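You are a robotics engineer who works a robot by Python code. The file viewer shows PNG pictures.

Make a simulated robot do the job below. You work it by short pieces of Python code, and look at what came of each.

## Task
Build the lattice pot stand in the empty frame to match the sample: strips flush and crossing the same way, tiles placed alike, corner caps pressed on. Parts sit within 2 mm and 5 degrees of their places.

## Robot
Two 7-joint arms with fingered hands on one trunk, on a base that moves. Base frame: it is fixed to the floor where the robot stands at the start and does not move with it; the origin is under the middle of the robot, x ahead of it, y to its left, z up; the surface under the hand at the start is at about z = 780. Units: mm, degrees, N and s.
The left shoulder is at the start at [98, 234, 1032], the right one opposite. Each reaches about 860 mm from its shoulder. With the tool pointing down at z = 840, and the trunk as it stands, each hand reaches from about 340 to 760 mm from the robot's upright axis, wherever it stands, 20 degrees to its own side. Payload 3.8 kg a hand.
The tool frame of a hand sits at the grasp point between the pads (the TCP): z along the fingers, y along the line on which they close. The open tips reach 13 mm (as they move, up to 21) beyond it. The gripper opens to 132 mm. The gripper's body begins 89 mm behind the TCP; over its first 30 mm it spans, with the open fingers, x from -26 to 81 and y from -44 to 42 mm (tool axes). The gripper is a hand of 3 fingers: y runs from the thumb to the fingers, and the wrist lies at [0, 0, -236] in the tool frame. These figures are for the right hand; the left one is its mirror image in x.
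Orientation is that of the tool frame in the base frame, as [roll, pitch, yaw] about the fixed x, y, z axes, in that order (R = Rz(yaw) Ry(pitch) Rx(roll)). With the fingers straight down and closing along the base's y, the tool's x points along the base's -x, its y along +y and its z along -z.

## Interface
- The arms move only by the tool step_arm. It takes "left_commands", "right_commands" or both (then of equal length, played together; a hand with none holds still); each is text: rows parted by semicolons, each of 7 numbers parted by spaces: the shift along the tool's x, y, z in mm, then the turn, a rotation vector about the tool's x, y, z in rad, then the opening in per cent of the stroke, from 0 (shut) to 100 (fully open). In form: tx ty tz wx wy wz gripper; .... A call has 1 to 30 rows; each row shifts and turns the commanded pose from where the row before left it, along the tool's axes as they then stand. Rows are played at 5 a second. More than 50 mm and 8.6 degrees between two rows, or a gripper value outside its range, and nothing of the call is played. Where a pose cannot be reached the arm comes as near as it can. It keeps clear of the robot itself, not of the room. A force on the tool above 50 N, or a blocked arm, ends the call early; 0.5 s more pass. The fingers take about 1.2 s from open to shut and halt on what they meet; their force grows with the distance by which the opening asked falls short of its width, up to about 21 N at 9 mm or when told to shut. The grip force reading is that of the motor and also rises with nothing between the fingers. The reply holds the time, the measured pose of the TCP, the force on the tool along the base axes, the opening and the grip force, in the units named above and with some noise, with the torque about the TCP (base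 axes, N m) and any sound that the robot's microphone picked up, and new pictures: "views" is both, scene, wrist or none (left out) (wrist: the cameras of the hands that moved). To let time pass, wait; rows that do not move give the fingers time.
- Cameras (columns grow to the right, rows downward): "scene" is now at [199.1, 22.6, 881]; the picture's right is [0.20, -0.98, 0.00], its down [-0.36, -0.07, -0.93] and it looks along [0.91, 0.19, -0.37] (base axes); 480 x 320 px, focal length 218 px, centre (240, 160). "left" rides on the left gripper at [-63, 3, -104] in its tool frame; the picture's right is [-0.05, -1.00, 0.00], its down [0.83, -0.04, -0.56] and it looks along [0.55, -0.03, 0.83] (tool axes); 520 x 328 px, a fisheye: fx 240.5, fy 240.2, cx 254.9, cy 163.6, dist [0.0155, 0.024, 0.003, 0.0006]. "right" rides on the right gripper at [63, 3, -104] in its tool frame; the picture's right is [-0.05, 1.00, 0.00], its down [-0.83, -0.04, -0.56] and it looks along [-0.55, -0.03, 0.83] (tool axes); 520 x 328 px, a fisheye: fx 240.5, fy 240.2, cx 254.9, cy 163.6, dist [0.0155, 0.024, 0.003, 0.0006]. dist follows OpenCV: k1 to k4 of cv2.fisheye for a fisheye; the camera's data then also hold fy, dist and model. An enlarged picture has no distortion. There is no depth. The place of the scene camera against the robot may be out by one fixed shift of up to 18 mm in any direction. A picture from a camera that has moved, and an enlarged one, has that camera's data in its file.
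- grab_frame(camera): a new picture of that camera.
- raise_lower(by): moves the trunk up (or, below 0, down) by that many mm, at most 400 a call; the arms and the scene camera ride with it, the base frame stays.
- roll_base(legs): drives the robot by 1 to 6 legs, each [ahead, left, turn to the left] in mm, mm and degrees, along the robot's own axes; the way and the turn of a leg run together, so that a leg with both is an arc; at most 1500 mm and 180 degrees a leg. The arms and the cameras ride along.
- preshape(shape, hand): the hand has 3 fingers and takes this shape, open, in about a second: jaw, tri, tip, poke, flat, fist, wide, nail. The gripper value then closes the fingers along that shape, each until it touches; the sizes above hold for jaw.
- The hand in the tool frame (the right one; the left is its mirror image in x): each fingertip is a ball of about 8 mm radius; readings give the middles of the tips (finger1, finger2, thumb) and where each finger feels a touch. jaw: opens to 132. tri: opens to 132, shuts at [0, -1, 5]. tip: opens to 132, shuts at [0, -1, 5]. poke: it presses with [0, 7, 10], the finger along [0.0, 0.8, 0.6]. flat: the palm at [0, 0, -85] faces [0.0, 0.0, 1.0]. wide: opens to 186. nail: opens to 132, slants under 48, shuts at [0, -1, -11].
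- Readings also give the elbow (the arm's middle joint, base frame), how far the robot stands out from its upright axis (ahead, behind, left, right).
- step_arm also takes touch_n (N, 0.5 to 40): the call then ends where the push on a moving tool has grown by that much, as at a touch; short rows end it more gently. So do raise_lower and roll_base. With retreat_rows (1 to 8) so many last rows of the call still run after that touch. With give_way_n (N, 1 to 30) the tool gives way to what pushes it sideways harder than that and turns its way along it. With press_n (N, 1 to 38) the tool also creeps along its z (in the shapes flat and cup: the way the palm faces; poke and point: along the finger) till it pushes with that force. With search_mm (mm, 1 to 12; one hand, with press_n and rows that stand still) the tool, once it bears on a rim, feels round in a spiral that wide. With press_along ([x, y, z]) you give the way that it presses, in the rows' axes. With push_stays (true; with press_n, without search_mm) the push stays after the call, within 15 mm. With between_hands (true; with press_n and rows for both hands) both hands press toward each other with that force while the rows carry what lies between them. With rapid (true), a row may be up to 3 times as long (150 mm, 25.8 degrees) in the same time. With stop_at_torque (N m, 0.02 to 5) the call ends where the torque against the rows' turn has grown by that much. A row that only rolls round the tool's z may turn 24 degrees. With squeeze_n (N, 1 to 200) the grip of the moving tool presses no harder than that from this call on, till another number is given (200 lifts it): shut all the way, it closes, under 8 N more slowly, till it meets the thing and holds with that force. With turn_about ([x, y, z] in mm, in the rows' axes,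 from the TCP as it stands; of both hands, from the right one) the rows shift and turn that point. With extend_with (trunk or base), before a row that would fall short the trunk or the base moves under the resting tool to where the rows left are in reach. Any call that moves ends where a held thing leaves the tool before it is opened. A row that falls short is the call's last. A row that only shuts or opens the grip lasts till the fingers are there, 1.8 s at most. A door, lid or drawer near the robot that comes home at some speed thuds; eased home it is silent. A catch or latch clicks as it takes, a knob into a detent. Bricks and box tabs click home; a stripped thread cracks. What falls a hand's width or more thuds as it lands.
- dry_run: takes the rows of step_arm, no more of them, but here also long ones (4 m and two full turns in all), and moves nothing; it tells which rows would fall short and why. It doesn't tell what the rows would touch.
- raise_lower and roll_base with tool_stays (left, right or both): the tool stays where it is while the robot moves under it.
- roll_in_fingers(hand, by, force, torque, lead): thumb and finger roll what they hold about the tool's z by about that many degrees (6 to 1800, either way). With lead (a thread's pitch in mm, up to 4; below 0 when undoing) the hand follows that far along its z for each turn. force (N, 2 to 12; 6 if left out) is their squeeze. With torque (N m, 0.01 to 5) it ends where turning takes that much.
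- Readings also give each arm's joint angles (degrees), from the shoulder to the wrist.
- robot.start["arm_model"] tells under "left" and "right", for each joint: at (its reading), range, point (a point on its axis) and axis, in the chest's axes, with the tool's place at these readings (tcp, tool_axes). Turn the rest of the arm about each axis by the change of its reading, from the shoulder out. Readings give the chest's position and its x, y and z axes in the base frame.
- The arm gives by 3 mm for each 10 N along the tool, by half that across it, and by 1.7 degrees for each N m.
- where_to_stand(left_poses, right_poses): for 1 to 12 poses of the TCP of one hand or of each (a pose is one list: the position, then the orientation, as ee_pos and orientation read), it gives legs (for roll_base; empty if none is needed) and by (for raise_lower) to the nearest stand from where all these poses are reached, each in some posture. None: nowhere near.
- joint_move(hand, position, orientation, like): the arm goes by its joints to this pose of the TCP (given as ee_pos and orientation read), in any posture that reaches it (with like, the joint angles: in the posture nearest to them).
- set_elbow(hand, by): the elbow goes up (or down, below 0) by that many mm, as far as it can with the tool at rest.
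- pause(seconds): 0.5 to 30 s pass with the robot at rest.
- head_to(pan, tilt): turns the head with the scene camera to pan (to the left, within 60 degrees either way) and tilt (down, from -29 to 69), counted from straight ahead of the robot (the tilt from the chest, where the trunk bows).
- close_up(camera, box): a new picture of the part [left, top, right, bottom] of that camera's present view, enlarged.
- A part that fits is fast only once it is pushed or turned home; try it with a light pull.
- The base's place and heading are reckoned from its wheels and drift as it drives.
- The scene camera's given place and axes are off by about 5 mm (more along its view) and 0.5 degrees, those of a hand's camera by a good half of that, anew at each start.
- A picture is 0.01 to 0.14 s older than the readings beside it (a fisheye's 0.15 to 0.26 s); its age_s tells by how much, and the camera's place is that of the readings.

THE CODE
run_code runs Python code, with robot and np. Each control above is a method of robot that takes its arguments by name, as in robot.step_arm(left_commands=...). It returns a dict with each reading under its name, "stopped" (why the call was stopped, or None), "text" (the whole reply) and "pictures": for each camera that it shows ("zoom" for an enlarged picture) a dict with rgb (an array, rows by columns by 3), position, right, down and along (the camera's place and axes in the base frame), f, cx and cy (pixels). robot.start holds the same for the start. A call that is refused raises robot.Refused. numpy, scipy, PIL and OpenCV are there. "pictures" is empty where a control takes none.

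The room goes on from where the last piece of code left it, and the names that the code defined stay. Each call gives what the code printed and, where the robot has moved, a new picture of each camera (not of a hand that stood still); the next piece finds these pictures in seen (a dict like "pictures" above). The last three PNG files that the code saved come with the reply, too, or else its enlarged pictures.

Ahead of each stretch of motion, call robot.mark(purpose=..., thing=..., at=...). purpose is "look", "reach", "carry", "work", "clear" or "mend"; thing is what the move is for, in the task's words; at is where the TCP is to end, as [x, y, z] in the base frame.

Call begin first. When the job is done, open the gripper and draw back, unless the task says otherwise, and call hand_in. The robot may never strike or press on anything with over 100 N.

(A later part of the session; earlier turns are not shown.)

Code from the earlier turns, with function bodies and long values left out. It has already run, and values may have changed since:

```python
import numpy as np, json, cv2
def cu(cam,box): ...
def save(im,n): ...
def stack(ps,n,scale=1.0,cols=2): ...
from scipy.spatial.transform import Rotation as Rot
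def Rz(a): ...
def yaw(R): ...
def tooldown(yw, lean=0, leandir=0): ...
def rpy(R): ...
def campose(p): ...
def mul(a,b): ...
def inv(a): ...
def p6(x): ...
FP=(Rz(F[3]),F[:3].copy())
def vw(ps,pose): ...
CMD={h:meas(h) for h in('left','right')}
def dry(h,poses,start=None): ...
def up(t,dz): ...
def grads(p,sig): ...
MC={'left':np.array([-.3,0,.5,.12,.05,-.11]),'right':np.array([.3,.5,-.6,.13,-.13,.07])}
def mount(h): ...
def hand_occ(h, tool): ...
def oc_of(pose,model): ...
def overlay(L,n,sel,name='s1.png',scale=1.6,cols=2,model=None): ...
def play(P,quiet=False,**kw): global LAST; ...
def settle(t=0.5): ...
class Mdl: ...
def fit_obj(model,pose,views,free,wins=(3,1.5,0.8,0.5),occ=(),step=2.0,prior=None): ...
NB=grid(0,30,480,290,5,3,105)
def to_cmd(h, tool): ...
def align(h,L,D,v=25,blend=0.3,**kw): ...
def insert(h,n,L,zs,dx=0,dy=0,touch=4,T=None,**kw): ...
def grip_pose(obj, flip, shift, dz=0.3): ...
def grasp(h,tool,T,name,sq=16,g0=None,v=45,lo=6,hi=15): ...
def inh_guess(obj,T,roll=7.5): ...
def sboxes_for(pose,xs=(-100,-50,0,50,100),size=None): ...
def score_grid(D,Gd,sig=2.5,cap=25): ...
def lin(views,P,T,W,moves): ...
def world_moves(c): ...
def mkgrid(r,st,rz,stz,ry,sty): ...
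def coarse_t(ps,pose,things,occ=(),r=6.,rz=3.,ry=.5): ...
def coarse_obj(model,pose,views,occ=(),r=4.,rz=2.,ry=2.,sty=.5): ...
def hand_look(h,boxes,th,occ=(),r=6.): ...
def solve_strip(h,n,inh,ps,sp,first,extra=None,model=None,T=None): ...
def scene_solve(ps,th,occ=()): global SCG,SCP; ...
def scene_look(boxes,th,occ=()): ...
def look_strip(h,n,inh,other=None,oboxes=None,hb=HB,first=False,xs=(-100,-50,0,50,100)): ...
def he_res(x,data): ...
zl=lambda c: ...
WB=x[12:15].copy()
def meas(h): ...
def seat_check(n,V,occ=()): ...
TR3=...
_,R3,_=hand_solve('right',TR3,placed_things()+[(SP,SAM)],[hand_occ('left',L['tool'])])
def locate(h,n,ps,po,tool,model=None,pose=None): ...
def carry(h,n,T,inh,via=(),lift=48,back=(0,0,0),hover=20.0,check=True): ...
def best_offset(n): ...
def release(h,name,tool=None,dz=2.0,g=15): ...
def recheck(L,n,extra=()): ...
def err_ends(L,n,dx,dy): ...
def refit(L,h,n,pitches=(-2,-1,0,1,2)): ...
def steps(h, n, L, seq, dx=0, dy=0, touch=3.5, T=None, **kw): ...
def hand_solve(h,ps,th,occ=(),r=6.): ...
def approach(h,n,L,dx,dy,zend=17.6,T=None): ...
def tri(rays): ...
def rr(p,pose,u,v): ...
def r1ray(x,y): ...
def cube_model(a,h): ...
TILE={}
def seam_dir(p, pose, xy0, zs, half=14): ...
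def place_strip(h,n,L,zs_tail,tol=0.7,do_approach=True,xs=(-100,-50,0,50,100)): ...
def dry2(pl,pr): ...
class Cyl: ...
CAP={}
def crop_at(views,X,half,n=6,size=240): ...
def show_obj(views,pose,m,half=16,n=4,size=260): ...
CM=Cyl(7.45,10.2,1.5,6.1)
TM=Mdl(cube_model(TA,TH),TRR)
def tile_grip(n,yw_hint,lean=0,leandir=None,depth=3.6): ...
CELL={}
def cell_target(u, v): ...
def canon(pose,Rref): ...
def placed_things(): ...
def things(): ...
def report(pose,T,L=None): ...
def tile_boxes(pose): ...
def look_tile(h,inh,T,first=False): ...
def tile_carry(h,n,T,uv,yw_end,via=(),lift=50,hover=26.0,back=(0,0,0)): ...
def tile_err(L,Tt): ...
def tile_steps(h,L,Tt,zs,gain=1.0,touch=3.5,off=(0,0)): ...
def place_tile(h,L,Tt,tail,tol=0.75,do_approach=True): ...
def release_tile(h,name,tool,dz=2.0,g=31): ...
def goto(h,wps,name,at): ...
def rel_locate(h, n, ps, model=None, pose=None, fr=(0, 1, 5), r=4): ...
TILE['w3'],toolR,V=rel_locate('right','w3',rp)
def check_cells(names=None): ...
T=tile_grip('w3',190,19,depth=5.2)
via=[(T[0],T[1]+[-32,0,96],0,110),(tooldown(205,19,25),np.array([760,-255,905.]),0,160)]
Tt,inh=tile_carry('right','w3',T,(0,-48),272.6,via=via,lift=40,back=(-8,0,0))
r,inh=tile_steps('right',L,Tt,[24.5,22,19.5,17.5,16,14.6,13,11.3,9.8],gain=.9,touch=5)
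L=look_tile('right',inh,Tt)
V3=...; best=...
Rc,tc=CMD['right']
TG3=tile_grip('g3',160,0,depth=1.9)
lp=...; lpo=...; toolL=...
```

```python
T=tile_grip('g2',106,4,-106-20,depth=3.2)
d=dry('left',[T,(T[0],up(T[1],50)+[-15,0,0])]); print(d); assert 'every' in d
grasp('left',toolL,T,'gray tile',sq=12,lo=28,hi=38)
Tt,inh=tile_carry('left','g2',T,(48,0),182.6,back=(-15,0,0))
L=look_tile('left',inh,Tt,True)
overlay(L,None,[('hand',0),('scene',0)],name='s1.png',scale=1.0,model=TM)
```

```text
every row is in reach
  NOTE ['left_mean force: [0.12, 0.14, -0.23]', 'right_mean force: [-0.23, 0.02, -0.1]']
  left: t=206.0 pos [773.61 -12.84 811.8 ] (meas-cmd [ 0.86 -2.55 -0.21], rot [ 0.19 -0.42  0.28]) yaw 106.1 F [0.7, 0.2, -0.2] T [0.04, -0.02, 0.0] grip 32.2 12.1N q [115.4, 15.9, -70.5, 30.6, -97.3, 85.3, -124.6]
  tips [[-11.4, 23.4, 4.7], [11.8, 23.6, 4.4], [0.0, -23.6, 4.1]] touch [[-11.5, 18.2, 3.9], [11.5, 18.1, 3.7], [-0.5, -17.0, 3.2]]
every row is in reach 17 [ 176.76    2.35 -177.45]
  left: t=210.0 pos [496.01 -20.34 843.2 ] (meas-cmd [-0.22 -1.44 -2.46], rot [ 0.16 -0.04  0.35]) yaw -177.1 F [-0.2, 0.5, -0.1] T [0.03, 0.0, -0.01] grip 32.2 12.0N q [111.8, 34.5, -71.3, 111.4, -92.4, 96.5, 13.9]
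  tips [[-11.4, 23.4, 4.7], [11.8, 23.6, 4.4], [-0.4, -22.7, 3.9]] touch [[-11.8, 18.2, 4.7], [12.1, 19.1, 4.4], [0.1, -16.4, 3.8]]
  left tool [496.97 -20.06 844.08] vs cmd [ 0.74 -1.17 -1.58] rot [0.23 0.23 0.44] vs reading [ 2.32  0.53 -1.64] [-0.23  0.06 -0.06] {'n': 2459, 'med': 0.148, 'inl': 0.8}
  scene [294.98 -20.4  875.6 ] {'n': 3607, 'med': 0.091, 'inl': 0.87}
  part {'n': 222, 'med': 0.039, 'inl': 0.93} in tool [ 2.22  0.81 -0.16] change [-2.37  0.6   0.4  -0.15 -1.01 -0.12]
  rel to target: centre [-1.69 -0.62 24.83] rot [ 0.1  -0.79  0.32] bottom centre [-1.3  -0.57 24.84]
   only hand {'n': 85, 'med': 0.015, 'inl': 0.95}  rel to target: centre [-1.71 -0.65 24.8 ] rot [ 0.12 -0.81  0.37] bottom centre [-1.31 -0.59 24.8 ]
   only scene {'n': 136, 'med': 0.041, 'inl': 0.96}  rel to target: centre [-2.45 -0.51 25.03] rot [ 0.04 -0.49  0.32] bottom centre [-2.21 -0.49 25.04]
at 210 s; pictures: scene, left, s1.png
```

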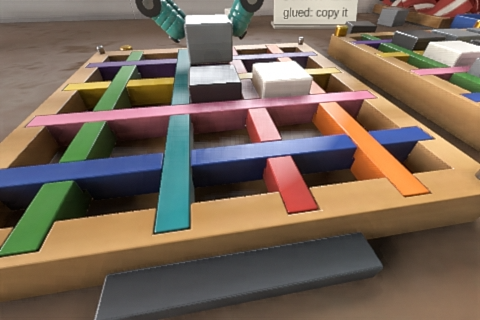

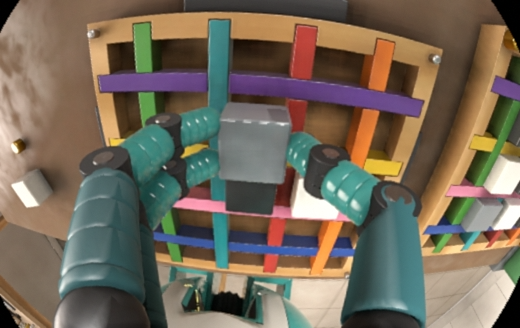

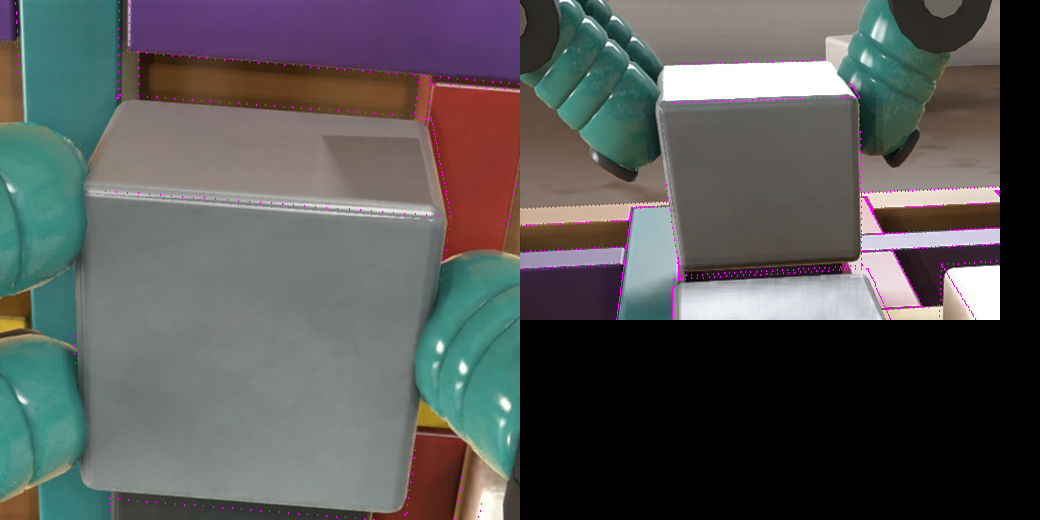

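```python
def tile_in(h,L,Tt,zend,gain=.85):
    b,_=tile_err(L,Tt); zs=[b[2]-1.2,b[2]-3.2]; zs+=[z for z in (20,18,16.5,15,13.5,11.5,9,6.5,4.5) if zend+.8<z<zs[-1]-1]+[zend]
    r,inh=tile_steps(h,L,Tt,zs,gain=gain,touch=5); settle(); L=look_tile(h,inh,Tt)
    overlay(L,None,[('hand',0),('scene',0)],name='s1.png',scale=1.0,model=TM); return L
L=tile_in('left',L,Tt,4.2)
```

```text
left: t=213.1 pos [496.31 -20.24 825.3 ] (meas-cmd [-2.12 -0.76  1.88], rot [-0.03 -0.14  0.26]) yaw -177.5 F [0.7, 0.3, -0.8] T [0.01, -0.03, 0.01] grip 32.2 12.3N q [109.8, 34.4, -72.6, 111.1, -94.4, 94.9, 12.8]
  left tool [497.25 -20.02 824.93] vs cmd [-1.18 -0.54  1.51] rot [-0.13 -0.08  0.25] vs reading [ 1.08  0.49 -0.78] [-0.12 -0.02 -0.01] {'n': 2097, 'med': 0.141, 'inl': 0.8}
  scene [295.   -20.37 875.57] {'n': 3257, 'med': 0.101, 'inl': 0.85}
  part {'n': 169, 'med': 0.032, 'inl': 0.92} in tool [ 1.78  0.84 -0.29] change [ 0.44  0.03  0.15 -0.02  1.14  0.1 ]
  rel to target: centre [-0.96 -0.54  5.85] rot [-0.41  0.84 -0.09] bottom centre [-1.37 -0.74  5.85]
   only hand {'n': 64, 'med': 0.01, 'inl': 0.97}  rel to target: centre [-1.09 -0.53  5.96] rot [-0.37 -0.23 -0.07] bottom centre [-0.98 -0.71  5.96]
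   only scene {'n': 104, 'med': 0.028, 'inl': 0.98}  rel to target: centre [-0.96 -0.55  5.85] rot [-0.37  0.89 -0.04] bottom centre [-1.39 -0.73  5.86]
at 214 s; pictures: scene, left, s1.png
```

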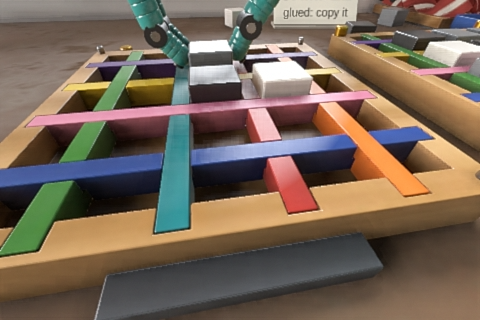

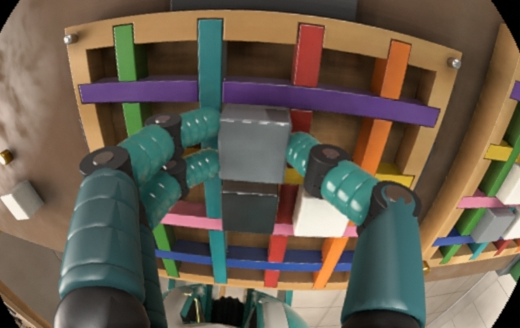

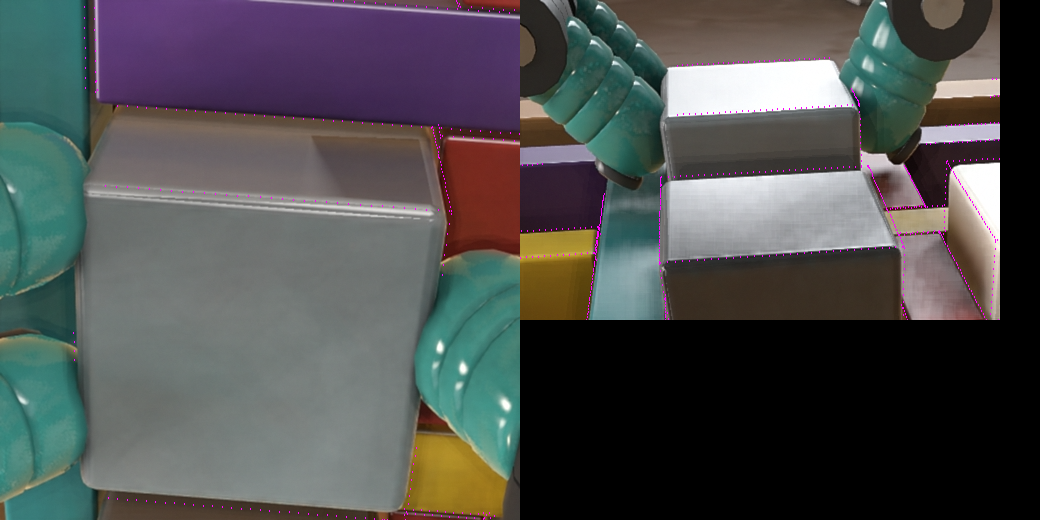

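```python
release_tile('left','gray tile',L['tool'],dz=1.0); CELL['g2']=Tt
Rc,tc=CMD['left']; TW=tile_grip('w1',110)
goto('left',[(Rc,up(tc,36),35,100),(TW[0],TW[1]+[82,0,42],36,190)],'white tile',TW[1])
sp,spo=check_cells(['g2'])
rp=[cu('right',b) for b in [[205,80,295,170]]]
TILE['g3'],toolR,V=rel_locate('right','g3',rp)
T=tile_grip('g3',197,0,depth=1.9)
grasp('right',(CMD['right'][0],toolR[1]),T,'gray tile',sq=12,lo=28,hi=38)
via=[(tooldown(165),np.array([670,-330,872.]),0,170)]
Tt,inh=tile_carry('right','g3',T,(48,-48),92.6,via=via,lift=52,back=(-10,0,0),hover=30)
L=look_tile('right',inh,Tt,True)
overlay(L,None,[('hand',0),('scene',0)],name='s1.png',scale=1.0,model=TM)
```

```text
left: t=214.9 pos [497.11 -19.74 825.9 ] (meas-cmd [-0.15  0.28 -0.03], rot [-0.03 -0.14  0.26]) yaw -177.5 F [0.1, -0.4, -0.4] T [-0.01, -0.01, -0.01] grip 40.7 0.0N q [109.9, 34.4, -72.4, 110.9, -94.3, 95.0, 12.7]
every row is in reach 14
  left: t=218.2 pos [468.71 233.36 852.8 ] (meas-cmd [-2.28 -3.76 -0.82], rot [-0.12 -0.26  0.19]) yaw 109.9 F [1.0, -0.2, 0.3] T [-0.01, 0.04, 0.0] grip 47.9 0.0N q [92.1, 87.5, -58.7, 138.2, -85.1, 86.5, -86.1]
  scene [295.06 -20.37 876.36] {'n': 5844, 'med': 0.101, 'inl': 0.85}
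  cell g2 top over lattice [48.44 -1.36 12.74] rot [ 0.1  -0.43  0.89] {'n': 129, 'med': 0.027, 'inl': 0.91}
   g3 [ 769.36 -387.56  811.72] 17.1 {'n': 137, 'med': 0.124, 'inl': 0.96} moved [-1.08  0.83  0.  ] tool [ 770.48 -386.79  838.49] vs cmd [ 0.03  1.59 -0.83] free z [-0.32 -0.08  0.83] {'n': 137, 'med': 0.023, 'inl': 0.97}
  NOTE ['left_mean force: [-0.22, 0.22, -0.09]', 'right_mean force: [0.43, -0.08, -0.02]']
  right: t=221.2 pos [ 771.21 -388.64  812.3 ] (meas-cmd [ 1.85 -1.08 -1.02], rot [ 0.13 -0.07  0.07]) yaw -162.8 F [0.2, 0.2, -0.4] T [-0.01, -0.01, 0.02] grip 31.2 12.2N q [102.2, 58.0, -69.2, 42.8, 89.7, -87.6, -99.7]
  tips [[11.3, 23.1, 4.8], [-12.0, 22.8, 4.9], [-0.3, -23.5, 3.8]] touch [[11.3, 17.1, 5.3], [-12.0, 16.6, 4.8], [-0.3, -18.3, 4.6]]
every row is in reach 21 [180.     0.    92.62]
  right: t=225.7 pos [497.01 -69.64 852.  ] (meas-cmd [-1.47 -2.83  1.03], rot [0.08 0.5  0.18]) yaw 92.8 F [0.5, -0.4, -0.7] T [0.0, -0.01, -0.04] grip 31.0 11.6N q [109.9, 54.2, -72.4, 122.7, 92.7, -88.9, 90.1]
  tips [[11.3, 23.1, 4.8], [-12.0, 22.8, 4.9], [-0.3, -23.5, 3.8]] touch [[10.4, 16.5, 5.3], [-12.3, 17.4, 5.1], [0.3, -17.6, 4.2]]
  right tool [499.72 -69.93 850.6 ] vs cmd [ 1.24 -3.12 -0.36] rot [-0.12  0.66  0.43] vs reading [ 1.63 -0.31 -1.07] [-0.19 -0.2  -0.32] {'n': 2905, 'med': 0.196, 'inl': 0.68}
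  scene [295.29 -20.36 878.03] {'n': 3586, 'med': 0.096, 'inl': 0.85}
  part {'n': 282, 'med': 0.138, 'inl': 0.8} in tool [ 0.27 -0.74  1.24] change [-0.74  0.27  0.36 -0.52 -1.88  0.61]
  rel to target: centre [ 0.34 -2.92 30.01] rot [-0.59 -1.22  1.05] bottom centre [ 0.94 -3.2  30.01]
   only hand {'n': 72, 'med': 0.058, 'inl': 0.94}  rel to target: centre [ 0.54 -2.75 30.05] rot [-0.13 -0.23  1.1 ] bottom centre [ 0.65 -2.81 30.05]
   only scene {'n': 210, 'med': 0.1, 'inl': 0.84}  rel to target: centre [ 0.27 -2.91 30.05] rot [-0.68 -1.36  1.04] bottom centre [ 0.93 -3.24 30.06]
at 226 s; pictures: scene, right, left, s1.png
```

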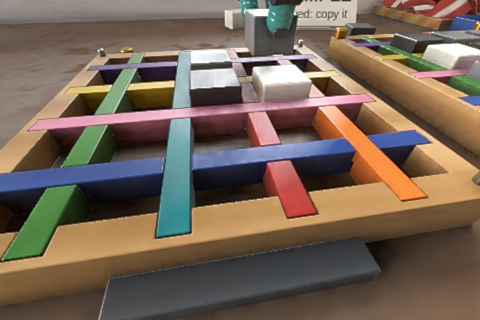

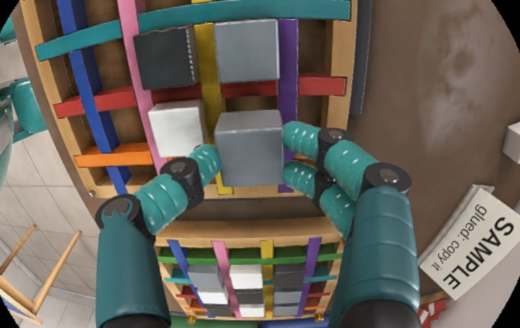

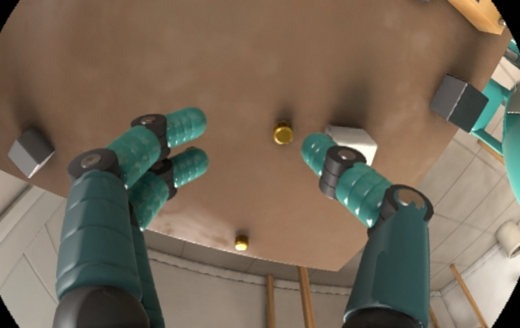

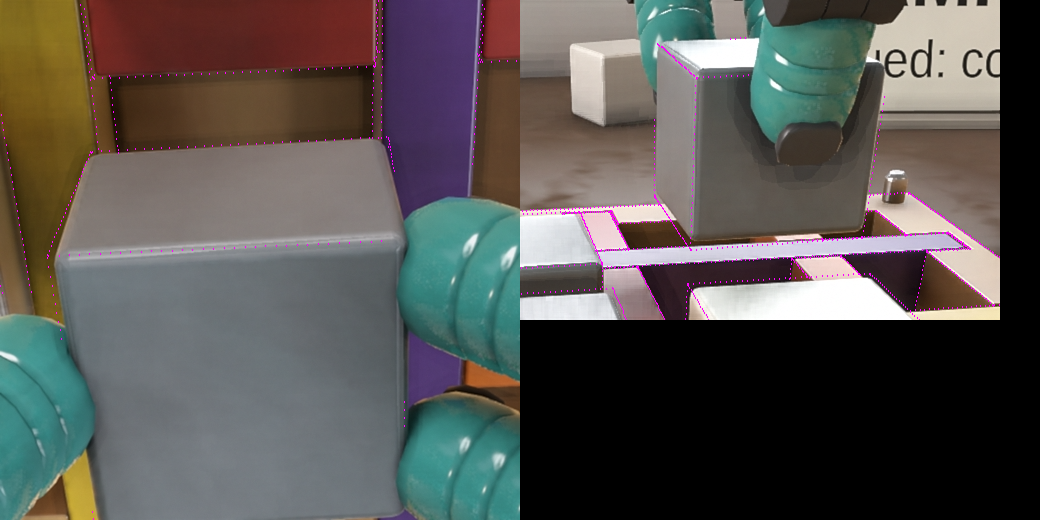

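```python
def tame(L,inh0,k=0.4):
    d=Rot.from_matrix(inh0[0].T@L['inh'][0]).as_rotvec(); d[:2]*=k
    R=inh0[0]@Rot.from_rotvec(d).as_matrix(); c=L['inh'][0]@[0,0,-10]+L['inh'][1]
    L['inh']=(R,c-R@[0,0,-10]); L['pose']=mul(L['tool'],L['inh']); return L
inh0=inh; L=tame(L,inh0)
r,inh=approach('right',None,L,0,-.3,zend=17.8,T=Tt); L=look_tile('right',inh,Tt); L=tame(L,inh0,.6); print(tile_err(L,Tt))
overlay(L,None,[('hand',0),('scene',0)],name='s1.png',scale=1.0,model=TM)
```

```text
right: t=227.6 pos [498.51 -67.14 839.3 ] (meas-cmd [-0.56  0.17  0.9 ], rot [-0.2   0.4   0.13]) yaw 91.7 F [0.1, 0.2, -1.8] T [0.0, 0.01, -0.01] grip 31.0 12.3N q [108.8, 53.1, -73.3, 122.5, 91.0, -88.2, 91.7]
  right tool [499.08 -66.08 838.72] vs cmd [0.02 1.23 0.33] rot [-0.44  0.61  0.31] vs reading [ 1.75 -0.38 -1.72] [-0.27 -0.21 -0.32] {'n': 2761, 'med': 0.191, 'inl': 0.67}
  scene [295.3  -20.36 878.03] {'n': 3509, 'med': 0.098, 'inl': 0.84}
  part {'n': 249, 'med': 0.098, 'inl': 0.86} in tool [ 0.14 -0.55  0.89] change [-0.   -0.08  0.34  0.54  1.03 -0.35]
  rel to target: centre [ 0.07  0.85 18.47] rot [ 0.2   0.99 -0.47] bottom centre [-0.41  0.95 18.47]
   only hand {'n': 72, 'med': 0.028, 'inl': 1.0}  rel to target: centre [ 0.23  1.23 18.46] rot [-0.04  0.99 -0.37] bottom centre [-0.25  1.21 18.46]
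   only scene {'n': 175, 'med': 0.072, 'inl': 0.92}  rel to target: centre [-0.2   0.89 18.58] rot [ 0.19  0.92 -0.5 ] bottom centre [-0.65  0.98 18.58]
(array([-0.38,  0.91, 18.47]), np.float64(-0.4732883155438454))
at 228 s; pictures: scene, right, s1.png
```

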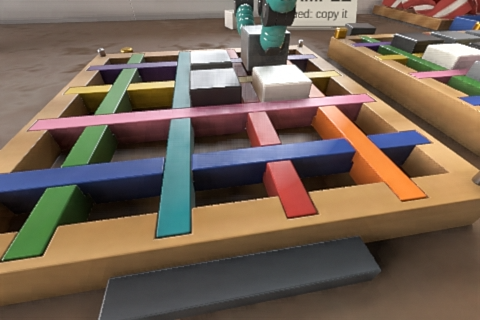

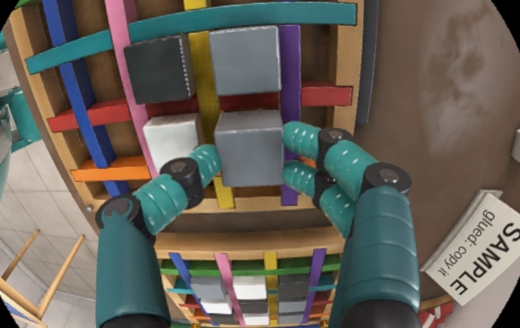

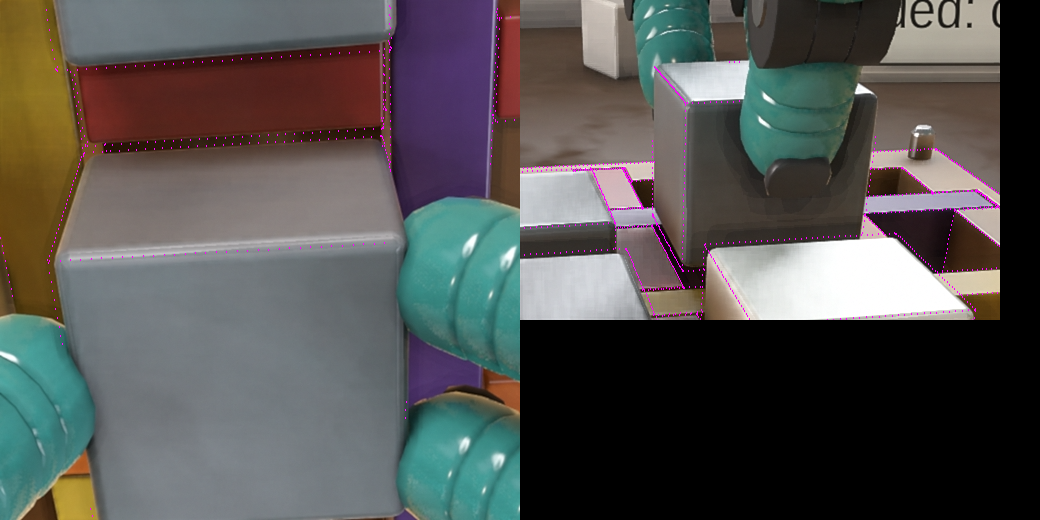

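```python
r,inh=tile_steps('right',L,Tt,[18,17,15.8,14.4,13,11.5,10.2],gain=.85,touch=5); settle(); L=look_tile('right',inh,Tt)
overlay(L,None,[('hand',0),('scene',0)],name='s1.png',scale=1.0,model=TM)
```

```text
right: t=229.8 pos [496.81 -67.74 831.9 ] (meas-cmd [-2.19 -0.92  1.44], rot [0.26 0.2  0.25]) yaw 92.3 F [-0.3, -0.9, 0.7] T [-0.02, 0.04, -0.04] grip 31.0 11.9N q [107.8, 53.3, -73.8, 123.6, 88.7, -87.3, 92.0]
  right tool [498.4  -67.06 830.49] vs cmd [-0.6  -0.25  0.03] rot [0.   0.38 0.32] vs reading [ 1.63 -0.53 -1.36] [-0.18 -0.23 -0.22] {'n': 2585, 'med': 0.19, 'inl': 0.68}
  scene [295.29 -20.36 878.02] {'n': 3505, 'med': 0.098, 'inl': 0.85}
  part {'n': 161, 'med': 0.113, 'inl': 0.88} in tool [-0.12 -0.46  0.56] change [ 0.1  -0.28  0.33  1.73  0.02 -0.12]
  rel to target: centre [-0.56 -0.36 10.56] rot [ 2.17 -0.22 -0.1 ] bottom centre [-0.45  0.7  10.58]
   only hand {'n': 50, 'med': 0.071, 'inl': 1.0}  rel to target: centre [-0.44 -0.08 10.84] rot [ 2.27 -0.2  -0.09] bottom centre [-0.34  1.03 10.86]
   only scene {'n': 111, 'med': 0.088, 'inl': 0.89}  rel to target: centre [-0.45 -0.43 10.54] rot [ 2.18 -0.22 -0.08] bottom centre [-0.35  0.63 10.56]
at 230 s; pictures: scene, right, s1.png
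```

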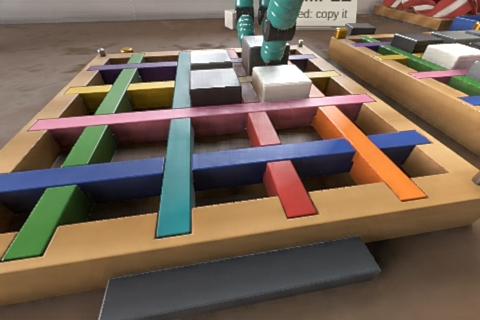

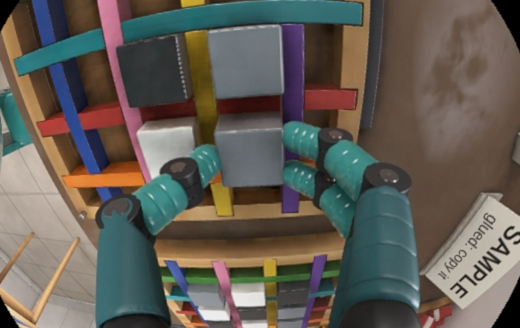

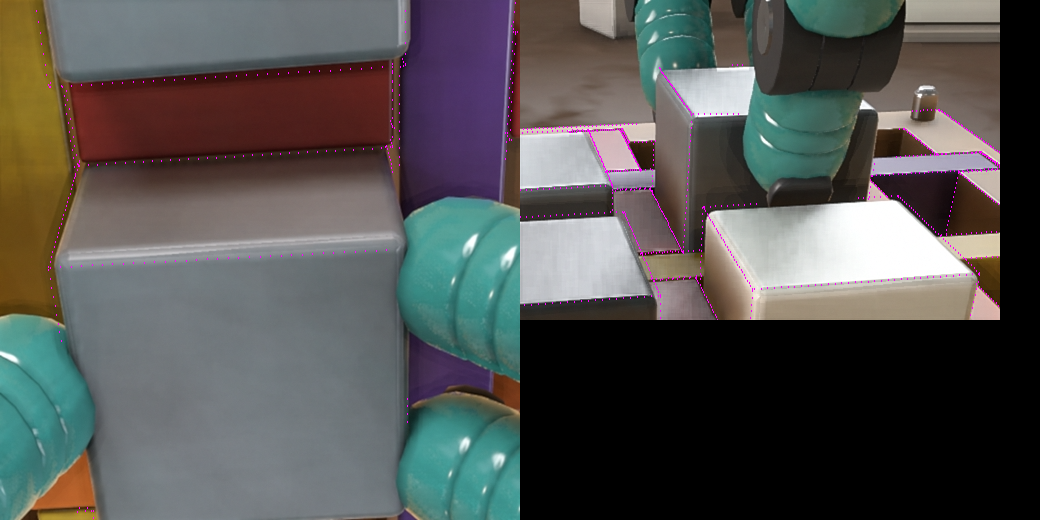

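```python
def release_side(h,name,tool,dz=2.0,g=29.5,side=1.3):
    CMD[h]=(CMD[h][0],tool[1].copy()); Rc,tc=CMD[h]; robot.mark(purpose='clear',thing=name,at=[float(v) for v in up(tc,45)]); y=Rc[:,1]*[1,1,0]
    return play({h:[(Rc,up(tc,dz*.2)+y*side*.2,g-6),(Rc,up(tc,dz*.6)+y*side*.7,g-2),(Rc,up(tc,dz)+y*side,g)]})
release_side('right','gray tile',L['tool']); CELL['g3']=Tt
sp=[cu('scene',[215,15,335,95])]; save(sp[0]['rgb'],'s2.png')
Rc,tc=CMD['right']; T2=tile_grip('w2',110,6,-110+15,depth=3.6)
d=dry('right',[(Rc,up(tc,36)),(T2[0],up(T2[1],52)+[-20,0,0]),(T2[0],up(T2[1],26)),T2]); print(d); assert 'every' in d
goto('right',[(Rc,up(tc,30),33,100),(T2[0],up(T2[1],52)+[-20,0,0],36,190),(T2[0],up(T2[1],26),36,90)],'white tile',T2[1])
sp,spo=check_cells(['g3'])
rp=[cu('right',b) for b in [[205,80,295,170]]]
TILE['w2'],toolR,V=rel_locate('right','w2',rp)
stack(show_obj(V,TILE['w2'],TM,32,1,320)+[cu('scene',[170,20,350,120])],'s1.png')
```

```text
right: t=231.5 pos [496.71 -67.14 832.7 ] (meas-cmd [-2.99 -0.12  0.21], rot [0.26 0.2  0.25]) yaw 92.3 F [0.0, 0.0, -0.1] T [0.0, -0.05, -0.03] grip 38.5 0.2N q [108.0, 53.4, -73.6, 123.5, 89.0, -87.4, 91.8]
every row is in reach
every row is in reach 14
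  right: t=234.8 pos [798.01 -76.04 838.6 ] (meas-cmd [-0.84 -0.68  1.  ], rot [-0.02  0.4   0.22]) yaw 110.6 F [0.0, -0.4, -0.3] T [-0.03, 0.01, 0.01] grip 46.8 0.0N q [114.2, 28.8, -72.8, 39.6, 86.4, -84.8, 14.8]
  scene [295.18 -20.37 877.29] {'n': 5748, 'med': 0.098, 'inl': 0.85}
  cell g3 top over lattice [ 48.36 -48.28  12.34] rot [1.77 0.45 0.61] {'n': 156, 'med': 0.113, 'inl': 0.75}
   w2 [798.06 -75.82 811.72] 20.4 {'n': 137, 'med': 0.121, 'inl': 0.58} moved [-1.14 -0.56  0.  ] tool [797.79 -74.97 838.52] vs cmd [-1.07  0.39  0.92] free z [-0.12  0.63  1.78] {'n': 137, 'med': 0.011, 'inl': 1.0}
at 235 s; pictures: scene, right, s2.png, s1.png
```

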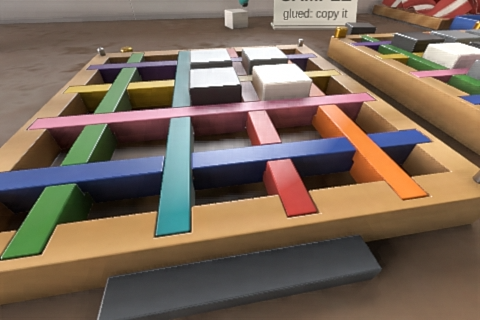

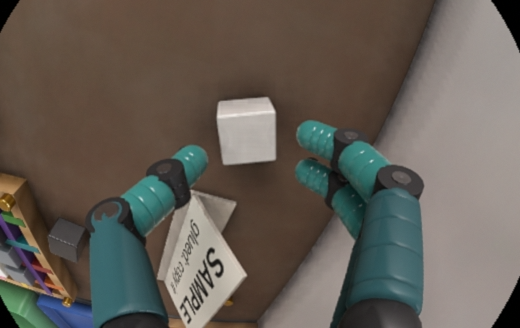

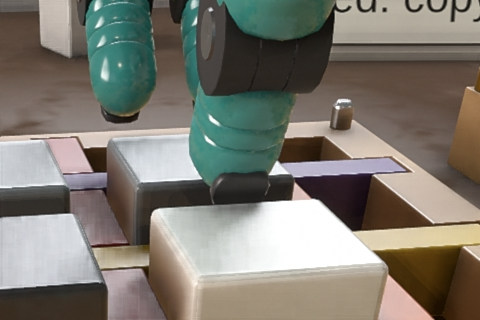

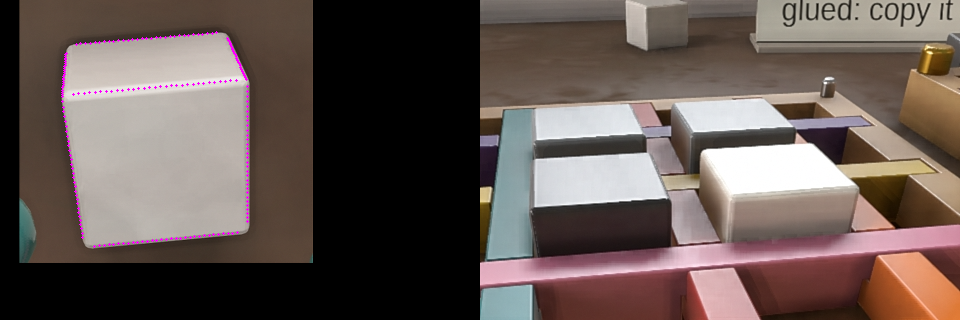

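```python
def rel_locate(h,n,ps,model=None,pose=None,fr=(0,1,5),r=4,bias=0.5):
    g=campose(ps[0]); po=mul(g,p6(MC[h])); po=(po[0],po[1]+WB); tool=mul(po,inv(mount(h))); tool=(tool[0],(tool[1]+meas(h)[1])/2); po=mul(tool,mount(h))
    m=TM if model is None else model; g0=TILE[n] if pose is None else pose; ho=[hand_occ(h,tool)]; V=vw(ps,po)
    g2,x=coarse_obj(m,g0,V,ho,r=r,rz=2,ry=(0 if model is CM else 6),sty=2)
    p4,st4=fit_obj(m,g2,V,list(fr)+[2],occ=ho,wins=(1.5,1,.7),step=1.5)
    dz=p4[1][2]-g0[1][2]; k=np.clip(dz-bias,-2.5,2.5)*.8
    d=p4[1]-po[1]; p_=(p4[0],p4[1]-d/d[2]*(dz-k)-[0,0,k]); tool=(tool[0],tool[1]-[0,0,k]); V=vw(ps,mul(tool,mount(h)))
    print('  ',n,p_[1],round(yaw(p_[0]),1),'moved',p_[1]-g0[1],'tool',tool[1],'vs cmd',tool[1]-CMD[h][1],'free z',round(dz,2),st4); return p_,tool,V
TILE['w2'],toolR,V=rel_locate('right','w2',rp)
T=tile_grip('w2',110,5,-110+15,depth=3.4); Tt=cell_target(0,48)
d=dry('right',[T,(T[0],up(T[1],50)+[-15,0,0]),(tooldown(92.6,5,-2),up(Tt[1],42)),(tooldown(92.6,5,-2),up(Tt[1],3))]); print(d); assert 'every' in d
grasp('right',(CMD['right'][0],toolR[1]),T,'white tile',sq=12,lo=28,hi=38)
Tt,inh=tile_carry('right','w2',T,(0,48),92.6,lift=54,back=(-15,0,0),hover=28); inh0=inh
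L=look_tile('right',inh,Tt,True); L=tame(L,inh0,.6); print(tile_err(L,Tt))
overlay(L,None,[('hand',0),('scene',0)],name='s1.png',scale=1.0,model=TM)
```

```text
w2 [798.11 -75.56 811.72] 20.4 moved [0.05 0.26 0.  ] tool [797.79 -74.97 837.5 ] vs cmd [-1.07  0.39 -0.1 ] free z 1.78 {'n': 137, 'med': 0.012, 'inl': 1.0}
every row is in reach
  NOTE ['left_mean force: [-0.19, 0.39, 0.3]', 'right_mean force: [-0.1, 0.01, -0.01]']
  right: t=237.8 pos [796.21 -75.64 811.5 ] (meas-cmd [-1.61  0.01 -0.31], rot [ 0.2  -0.16  0.21]) yaw 110.6 F [0.0, -0.1, -0.6] T [-0.02, 0.0, 0.0] grip 32.4 12.4N q [112.0, 27.7, -72.8, 38.6, 85.5, -83.1, 14.3]
  tips [[11.8, 22.2, 4.7], [-11.5, 22.9, 5.0], [-0.5, -24.1, 3.1]] touch [[12.2, 17.8, 3.8], [-12.7, 17.0, 3.8], [0.3, -16.2, 4.0]]
every row is in reach 17 [175.02   0.44  92.6 ]
  right: t=241.6 pos [446.61  27.66 849.3 ] (meas-cmd [0.68 0.55 1.84], rot [0.33 0.2  0.2 ]) yaw 92.8 F [-0.3, 0.4, -1.3] T [0.0, 0.03, 0.0] grip 32.5 12.4N q [116.2, 34.8, -74.6, 122.3, 87.6, -90.7, 110.0]
  tips [[11.8, 22.2, 4.7], [-11.5, 22.9, 5.0], [-0.5, -24.1, 3.1]] touch [[11.9, 18.0, 3.3], [-12.0, 18.1, 3.4], [0.5, -16.6, 4.1]]
  right tool [447.85  27.16 849.52] vs cmd [1.93 0.04 2.06] rot [0.26 0.48 0.26] vs reading [ 2.19 -0.66 -0.56] [ 0.01 -0.2  -0.18] {'n': 2210, 'med': 0.162, 'inl': 0.76}
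  scene [294.97 -20.36 875.59] {'n': 3331, 'med': 0.099, 'inl': 0.83}
  part {'n': 259, 'med': 0.098, 'inl': 0.77} in tool [-1.54  0.11  0.05] change [-0.19 -1.52  0.06  1.83 -0.77  0.03]
  rel to target: centre [ 1.75 -1.56 30.12] rot [ 2.11 -0.3   0.28] bottom centre [ 1.89 -0.53 30.14]
   only hand {'n': 67, 'med': 0.031, 'inl': 0.99}  rel to target: centre [ 1.81 -1.59 30.54] rot [ 2.81 -0.29  0.37] bottom centre [ 1.95 -0.22 30.57]
   only scene {'n': 199, 'med': 0.125, 'inl': 0.73}  rel to target: centre [ 1.74 -1.55 30.18] rot [ 1.94 -0.2   0.4 ] bottom centre [ 1.84 -0.6  30.2 ]
(array([ 1.8 , -0.76, 30.13]), np.float64(0.28637023681129115))
at 242 s; pictures: scene, right, s1.png
```

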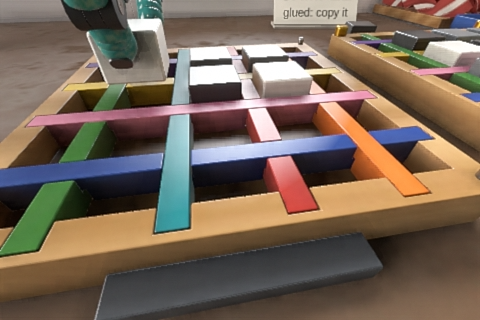

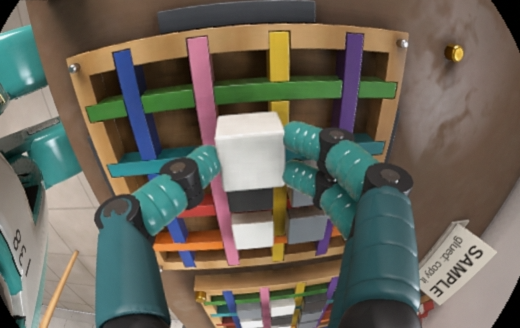

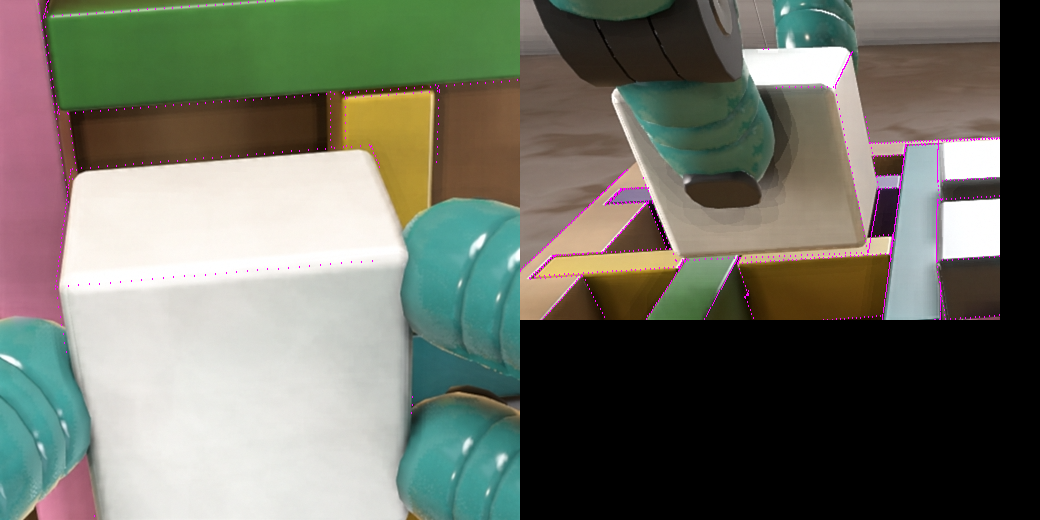

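```python
import inspect
print(TILE); print(CELL); print(CAP); print(WB); print(meas('right'),meas('left'))
```

```text
{'w1': (array([[ 0.94, -0.34,  0.  ],
       [ 0.34,  0.94,  0.  ],
       [ 0.  ,  0.  ,  1.  ]]), array([388.99, 237.12, 811.72])), 'd2': (array([[ 0.99, -0.1 ,  0.  ],
       [ 0.1 ,  0.99,  0.  ],
       [ 0.  ,  0.  ,  1.  ]]), array([318.5 , 151.76, 811.72])), 'g1': (array([[ 0.81,  0.58,  0.  ],
       [-0.58,  0.81,  0.  ],
       [ 0.  ,  0.  ,  1.  ]]), array([667.55, 354.18, 811.72])), 'd3': (array([[ 0.98,  0.21,  0.  ],
       [-0.21,  0.98,  0.  ],
       [ 0.  ,  0.  ,  1.  ]]), array([ 643.42, -243.33,  811.72]))}
{'d1': (array([[ 1.  , -0.05,  0.  ],
       [ 0.05,  1.  ,  0.  ],
       [ 0.  ,  0.  ,  1.  ]]), array([448.42, -20.92, 819.37])), 'w3': (array([[ 1.  , -0.05,  0.  ],
       [ 0.05,  1.  ,  0.  ],
       [ 0.  ,  0.  ,  1.  ]]), array([450.62, -69.01, 819.37])), 'g2': (array([[ 1.  , -0.05,  0.  ],
       [ 0.05,  1.  ,  0.  ],
       [ 0.  ,  0.  ,  1.  ]]), array([496.36, -18.69, 819.37])), 'g3': (array([[ 1.  , -0.05,  0.  ],
       [ 0.05,  1.  ,  0.  ],
       [ 0.  ,  0.  ,  1.  ]]), array([498.48, -66.81, 819.37]))}
{'c1': (array([[1., 0., 0.],
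       [0., 1., 0.],
       [0., 0., 1.]]), array([421.08, 382.08, 793.92])), 'c2': (array([[1., 0., 0.],
       [0., 1., 0.],
       [0., 0., 1.]]), array([439.97, 246.44, 793.92])), 'c3': (array([[1., 0., 0.],
       [0., 1., 0.],
       [0., 0., 1.]]), array([626.16,  90.81, 793.92])), 'c4': (array([[1., 0., 0.],
       [0., 1., 0.],
       [0., 0., 1.]]), array([ 847.39, -340.63,  793.92]))}
[3.91 0.36 3.1 ]
(array([[-0.05,  1.  ,  0.08],
       [ 1.  ,  0.05,  0.  ],
       [-0.  ,  0.08, -1.  ]]), array([446.81,  27.66, 849.4 ])) (array([[-0.34,  0.94,  0.  ],
       [ 0.94,  0.34, -0.  ],
       [-0.  ,  0.  , -1.  ]]), array([468.91, 233.46, 852.7 ]))
at 242 s; pictures: none, as the robot has not moved
```

```python
r,inh=approach('right',None,L,0,0,zend=17.8,T=Tt); L=look_tile('right',inh,Tt); L=tame(L,inh0,.6); print(tile_err(L,Tt))
overlay(L,None,[('hand',0),('scene',0)],name='s1.png',scale=1.0,model=TM)
```

```text
right: t=243.7 pos [444.31  26.96 836.2 ] (meas-cmd [-1.68 -1.55 -0.96], rot [0.01 0.09 0.28]) yaw 92.6 F [0.4, 0.2, -1.0] T [0.01, 0.03, 0.0] grip 32.5 11.8N q [115.6, 33.2, -76.5, 121.7, 86.2, -91.1, 111.0]
  right tool [445.52  26.83 835.88] vs cmd [-0.47 -1.68 -1.28] rot [0.03 0.22 0.29] vs reading [ 0.92 -0.27 -0.46] [ 0.04 -0.28 -0.11] {'n': 2076, 'med': 0.168, 'inl': 0.74}
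  scene [294.97 -20.36 875.59] {'n': 3101, 'med': 0.102, 'inl': 0.83}
  part {'n': 262, 'med': 0.083, 'inl': 0.94} in tool [-0.94  0.39  0.44] change [ 0.25  0.46 -0.39 -1.85  0.45  0.7 ]
  rel to target: centre [-0.29 -1.19 16.13] rot [-2.1   0.19  0.74] bottom centre [-0.38 -2.22 16.15]
   only hand {'n': 60, 'med': 0.025, 'inl': 1.0}  rel to target: centre [-0.32 -0.22 17.09] rot [-3.11  0.05 -0.03] bottom centre [-0.34 -1.73 17.13]
   only scene {'n': 212, 'med': 0.08, 'inl': 0.92}  rel to target: centre [-0.2  -1.2  16.13] rot [-2.14  0.18  0.66] bottom centre [-0.28 -2.24 16.15]
(array([-0.38, -2.12, 16.14]), np.float64(0.7314376929142579))
at 244 s; pictures: scene, right, s1.png
```

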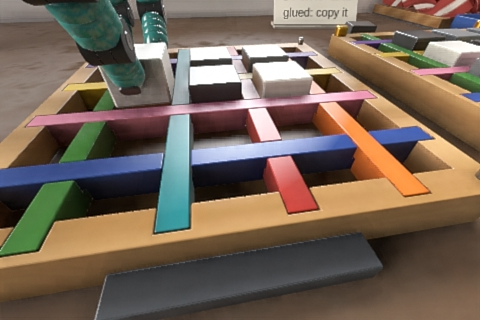

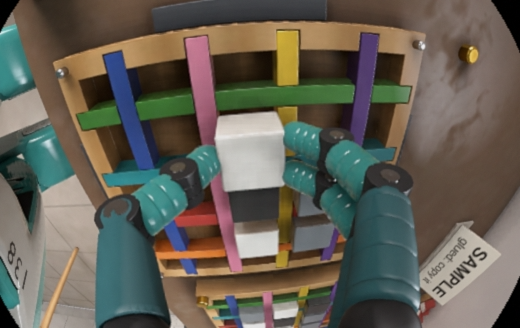

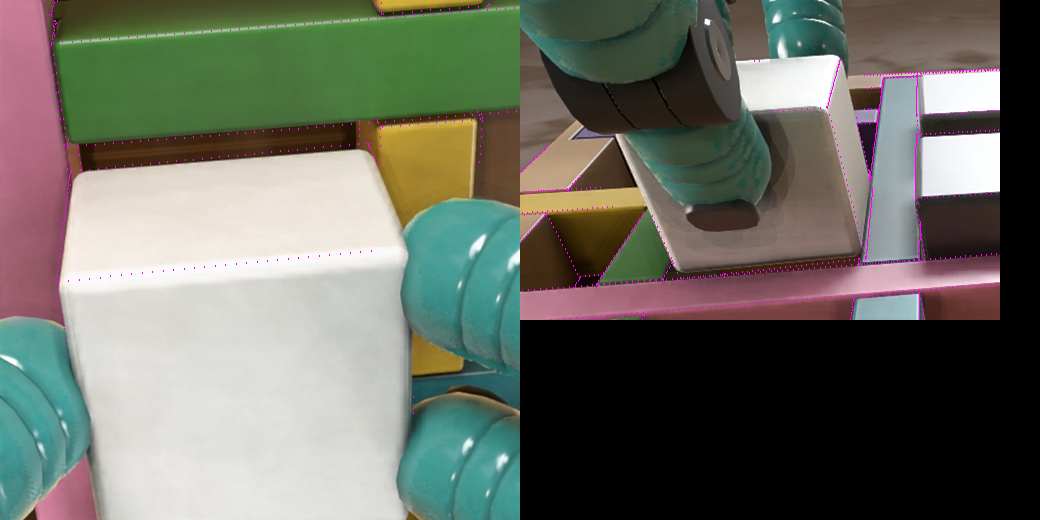

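```python
r,inh=tile_steps('right',L,Tt,[17.2,17.2],gain=.85,touch=5); settle(); L=look_tile('right',inh,Tt); L=tame(L,inh0,.7); print(tile_err(L,Tt))
overlay(L,None,[('hand',0),('scene',0)],name='s1.png',scale=1.0,model=TM)
```

```text
right: t=244.9 pos [445.01  28.06 836.8 ] (meas-cmd [-0.71  0.3  -0.18], rot [-0.18 -0.03  0.12]) yaw 91.7 F [0.6, -0.2, -1.1] T [-0.01, -0.01, -0.02] grip 32.5 11.7N q [115.1, 34.0, -76.0, 122.6, 85.3, -90.2, 111.9]
  right tool [446.04  27.86 836.56] vs cmd [ 0.32  0.09 -0.42] rot [-0.2   0.15  0.19] vs reading [ 0.87 -1.74 -1.13] [ 0.01 -0.24 -0.24] {'n': 2106, 'med': 0.166, 'inl': 0.76}
  scene [294.97 -20.35 875.59] {'n': 3151, 'med': 0.097, 'inl': 0.83}
  part {'n': 258, 'med': 0.052, 'inl': 0.88} in tool [-0.9   0.05  0.16] change [-0.37  0.1   0.25  0.43 -1.14 -0.78]
  rel to target: centre [-0.1  -0.14 17.04] rot [ 0.2  -1.18 -0.89] bottom centre [ 0.48 -0.04 17.05]
   only hand {'n': 54, 'med': 0.01, 'inl': 0.98}  rel to target: centre [ 0.1   0.08 17.83] rot [ 0.41 -0.6  -0.86] bottom centre [ 0.39  0.28 17.83]
   only scene {'n': 206, 'med': 0.034, 'inl': 0.98}  rel to target: centre [-1.32 -0.38 17.59] rot [ 0.34 -0.45 -0.77] bottom centre [-1.1  -0.21 17.59]
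(array([ 0.37, -0.04, 17.05]), np.float64(-0.8881704506556314))
at 245 s; pictures: scene, s1.png
```

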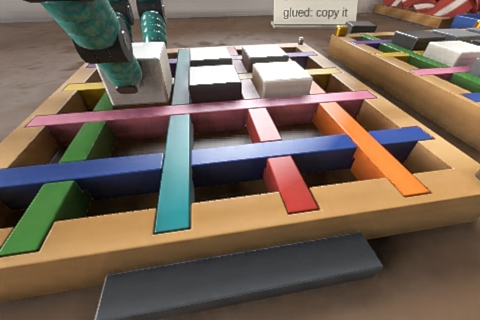

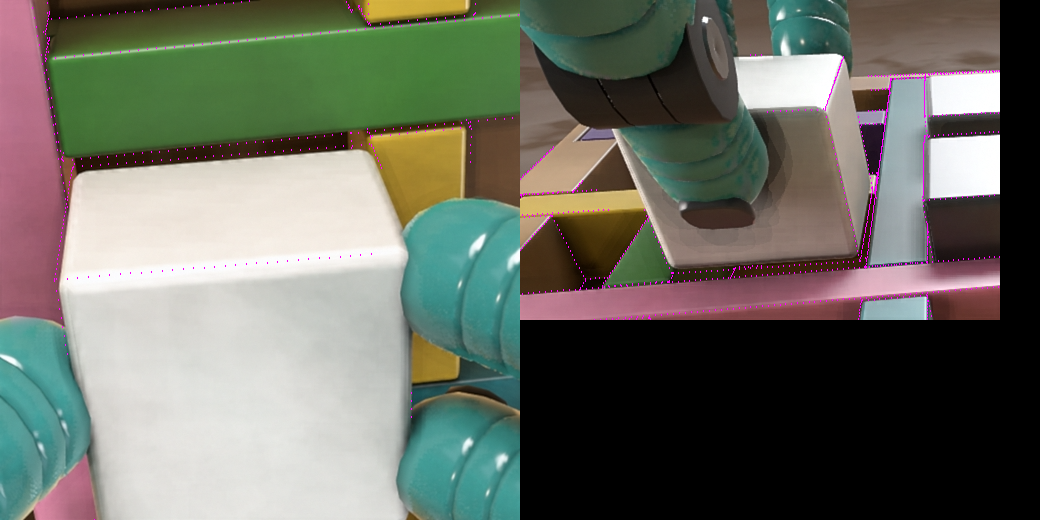

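```python
r,inh=tile_steps('right',L,Tt,[16,14.8,13.3,11.5,9,7,5.5],gain=.4,touch=5); settle(); L=look_tile('right',inh,Tt); print(tile_err(L,Tt))
overlay(L,None,[('hand',0),('scene',0)],name='s1.png',scale=1.0,model=TM)
```

```text
right: t=247.2 pos [444.41  28.96 824.9 ] (meas-cmd [-1.88  0.98 -0.12], rot [0.02 0.24 0.23]) yaw 92.7 F [0.4, 0.2, -1.4] T [0.01, 0.02, -0.02] grip 32.6 11.8N q [113.7, 33.9, -76.8, 122.2, 84.4, -89.3, 110.3]
  right tool [445.43  28.23 825.26] vs cmd [-0.86  0.25  0.25] rot [0.19 0.57 0.25] vs reading [ 2.36 -1.65  0.09] [ 0.06 -0.48 -0.38] {'n': 1972, 'med': 0.167, 'inl': 0.72}
  scene [294.99 -20.35 875.61] {'n': 3074, 'med': 0.118, 'inl': 0.79}
  part {'n': 116, 'med': 0.028, 'inl': 0.97} in tool [-0.96  0.68  0.11] change [ 0.57 -0.07  0.1  -0.55  1.06  1.19]
  rel to target: centre [-0.05  0.2   5.84] rot [-0.14  1.46  1.26] bottom centre [-0.77  0.13  5.84]
   only hand {'n': 23, 'med': 0.032, 'inl': 1.0}  rel to target: centre [-0.01  0.54  5.68] rot [-0.25  1.4   1.3 ] bottom centre [-0.69  0.42  5.69]
   only scene {'n': 92, 'med': 0.026, 'inl': 1.0}  rel to target: centre [-0.07  0.19  5.85] rot [-0.12  1.49  1.23] bottom centre [-0.8   0.13  5.86]
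(array([-0.77,  0.13,  5.84]), np.float64(1.262699858056204))
at 248 s; pictures: scene, right, s1.png
```

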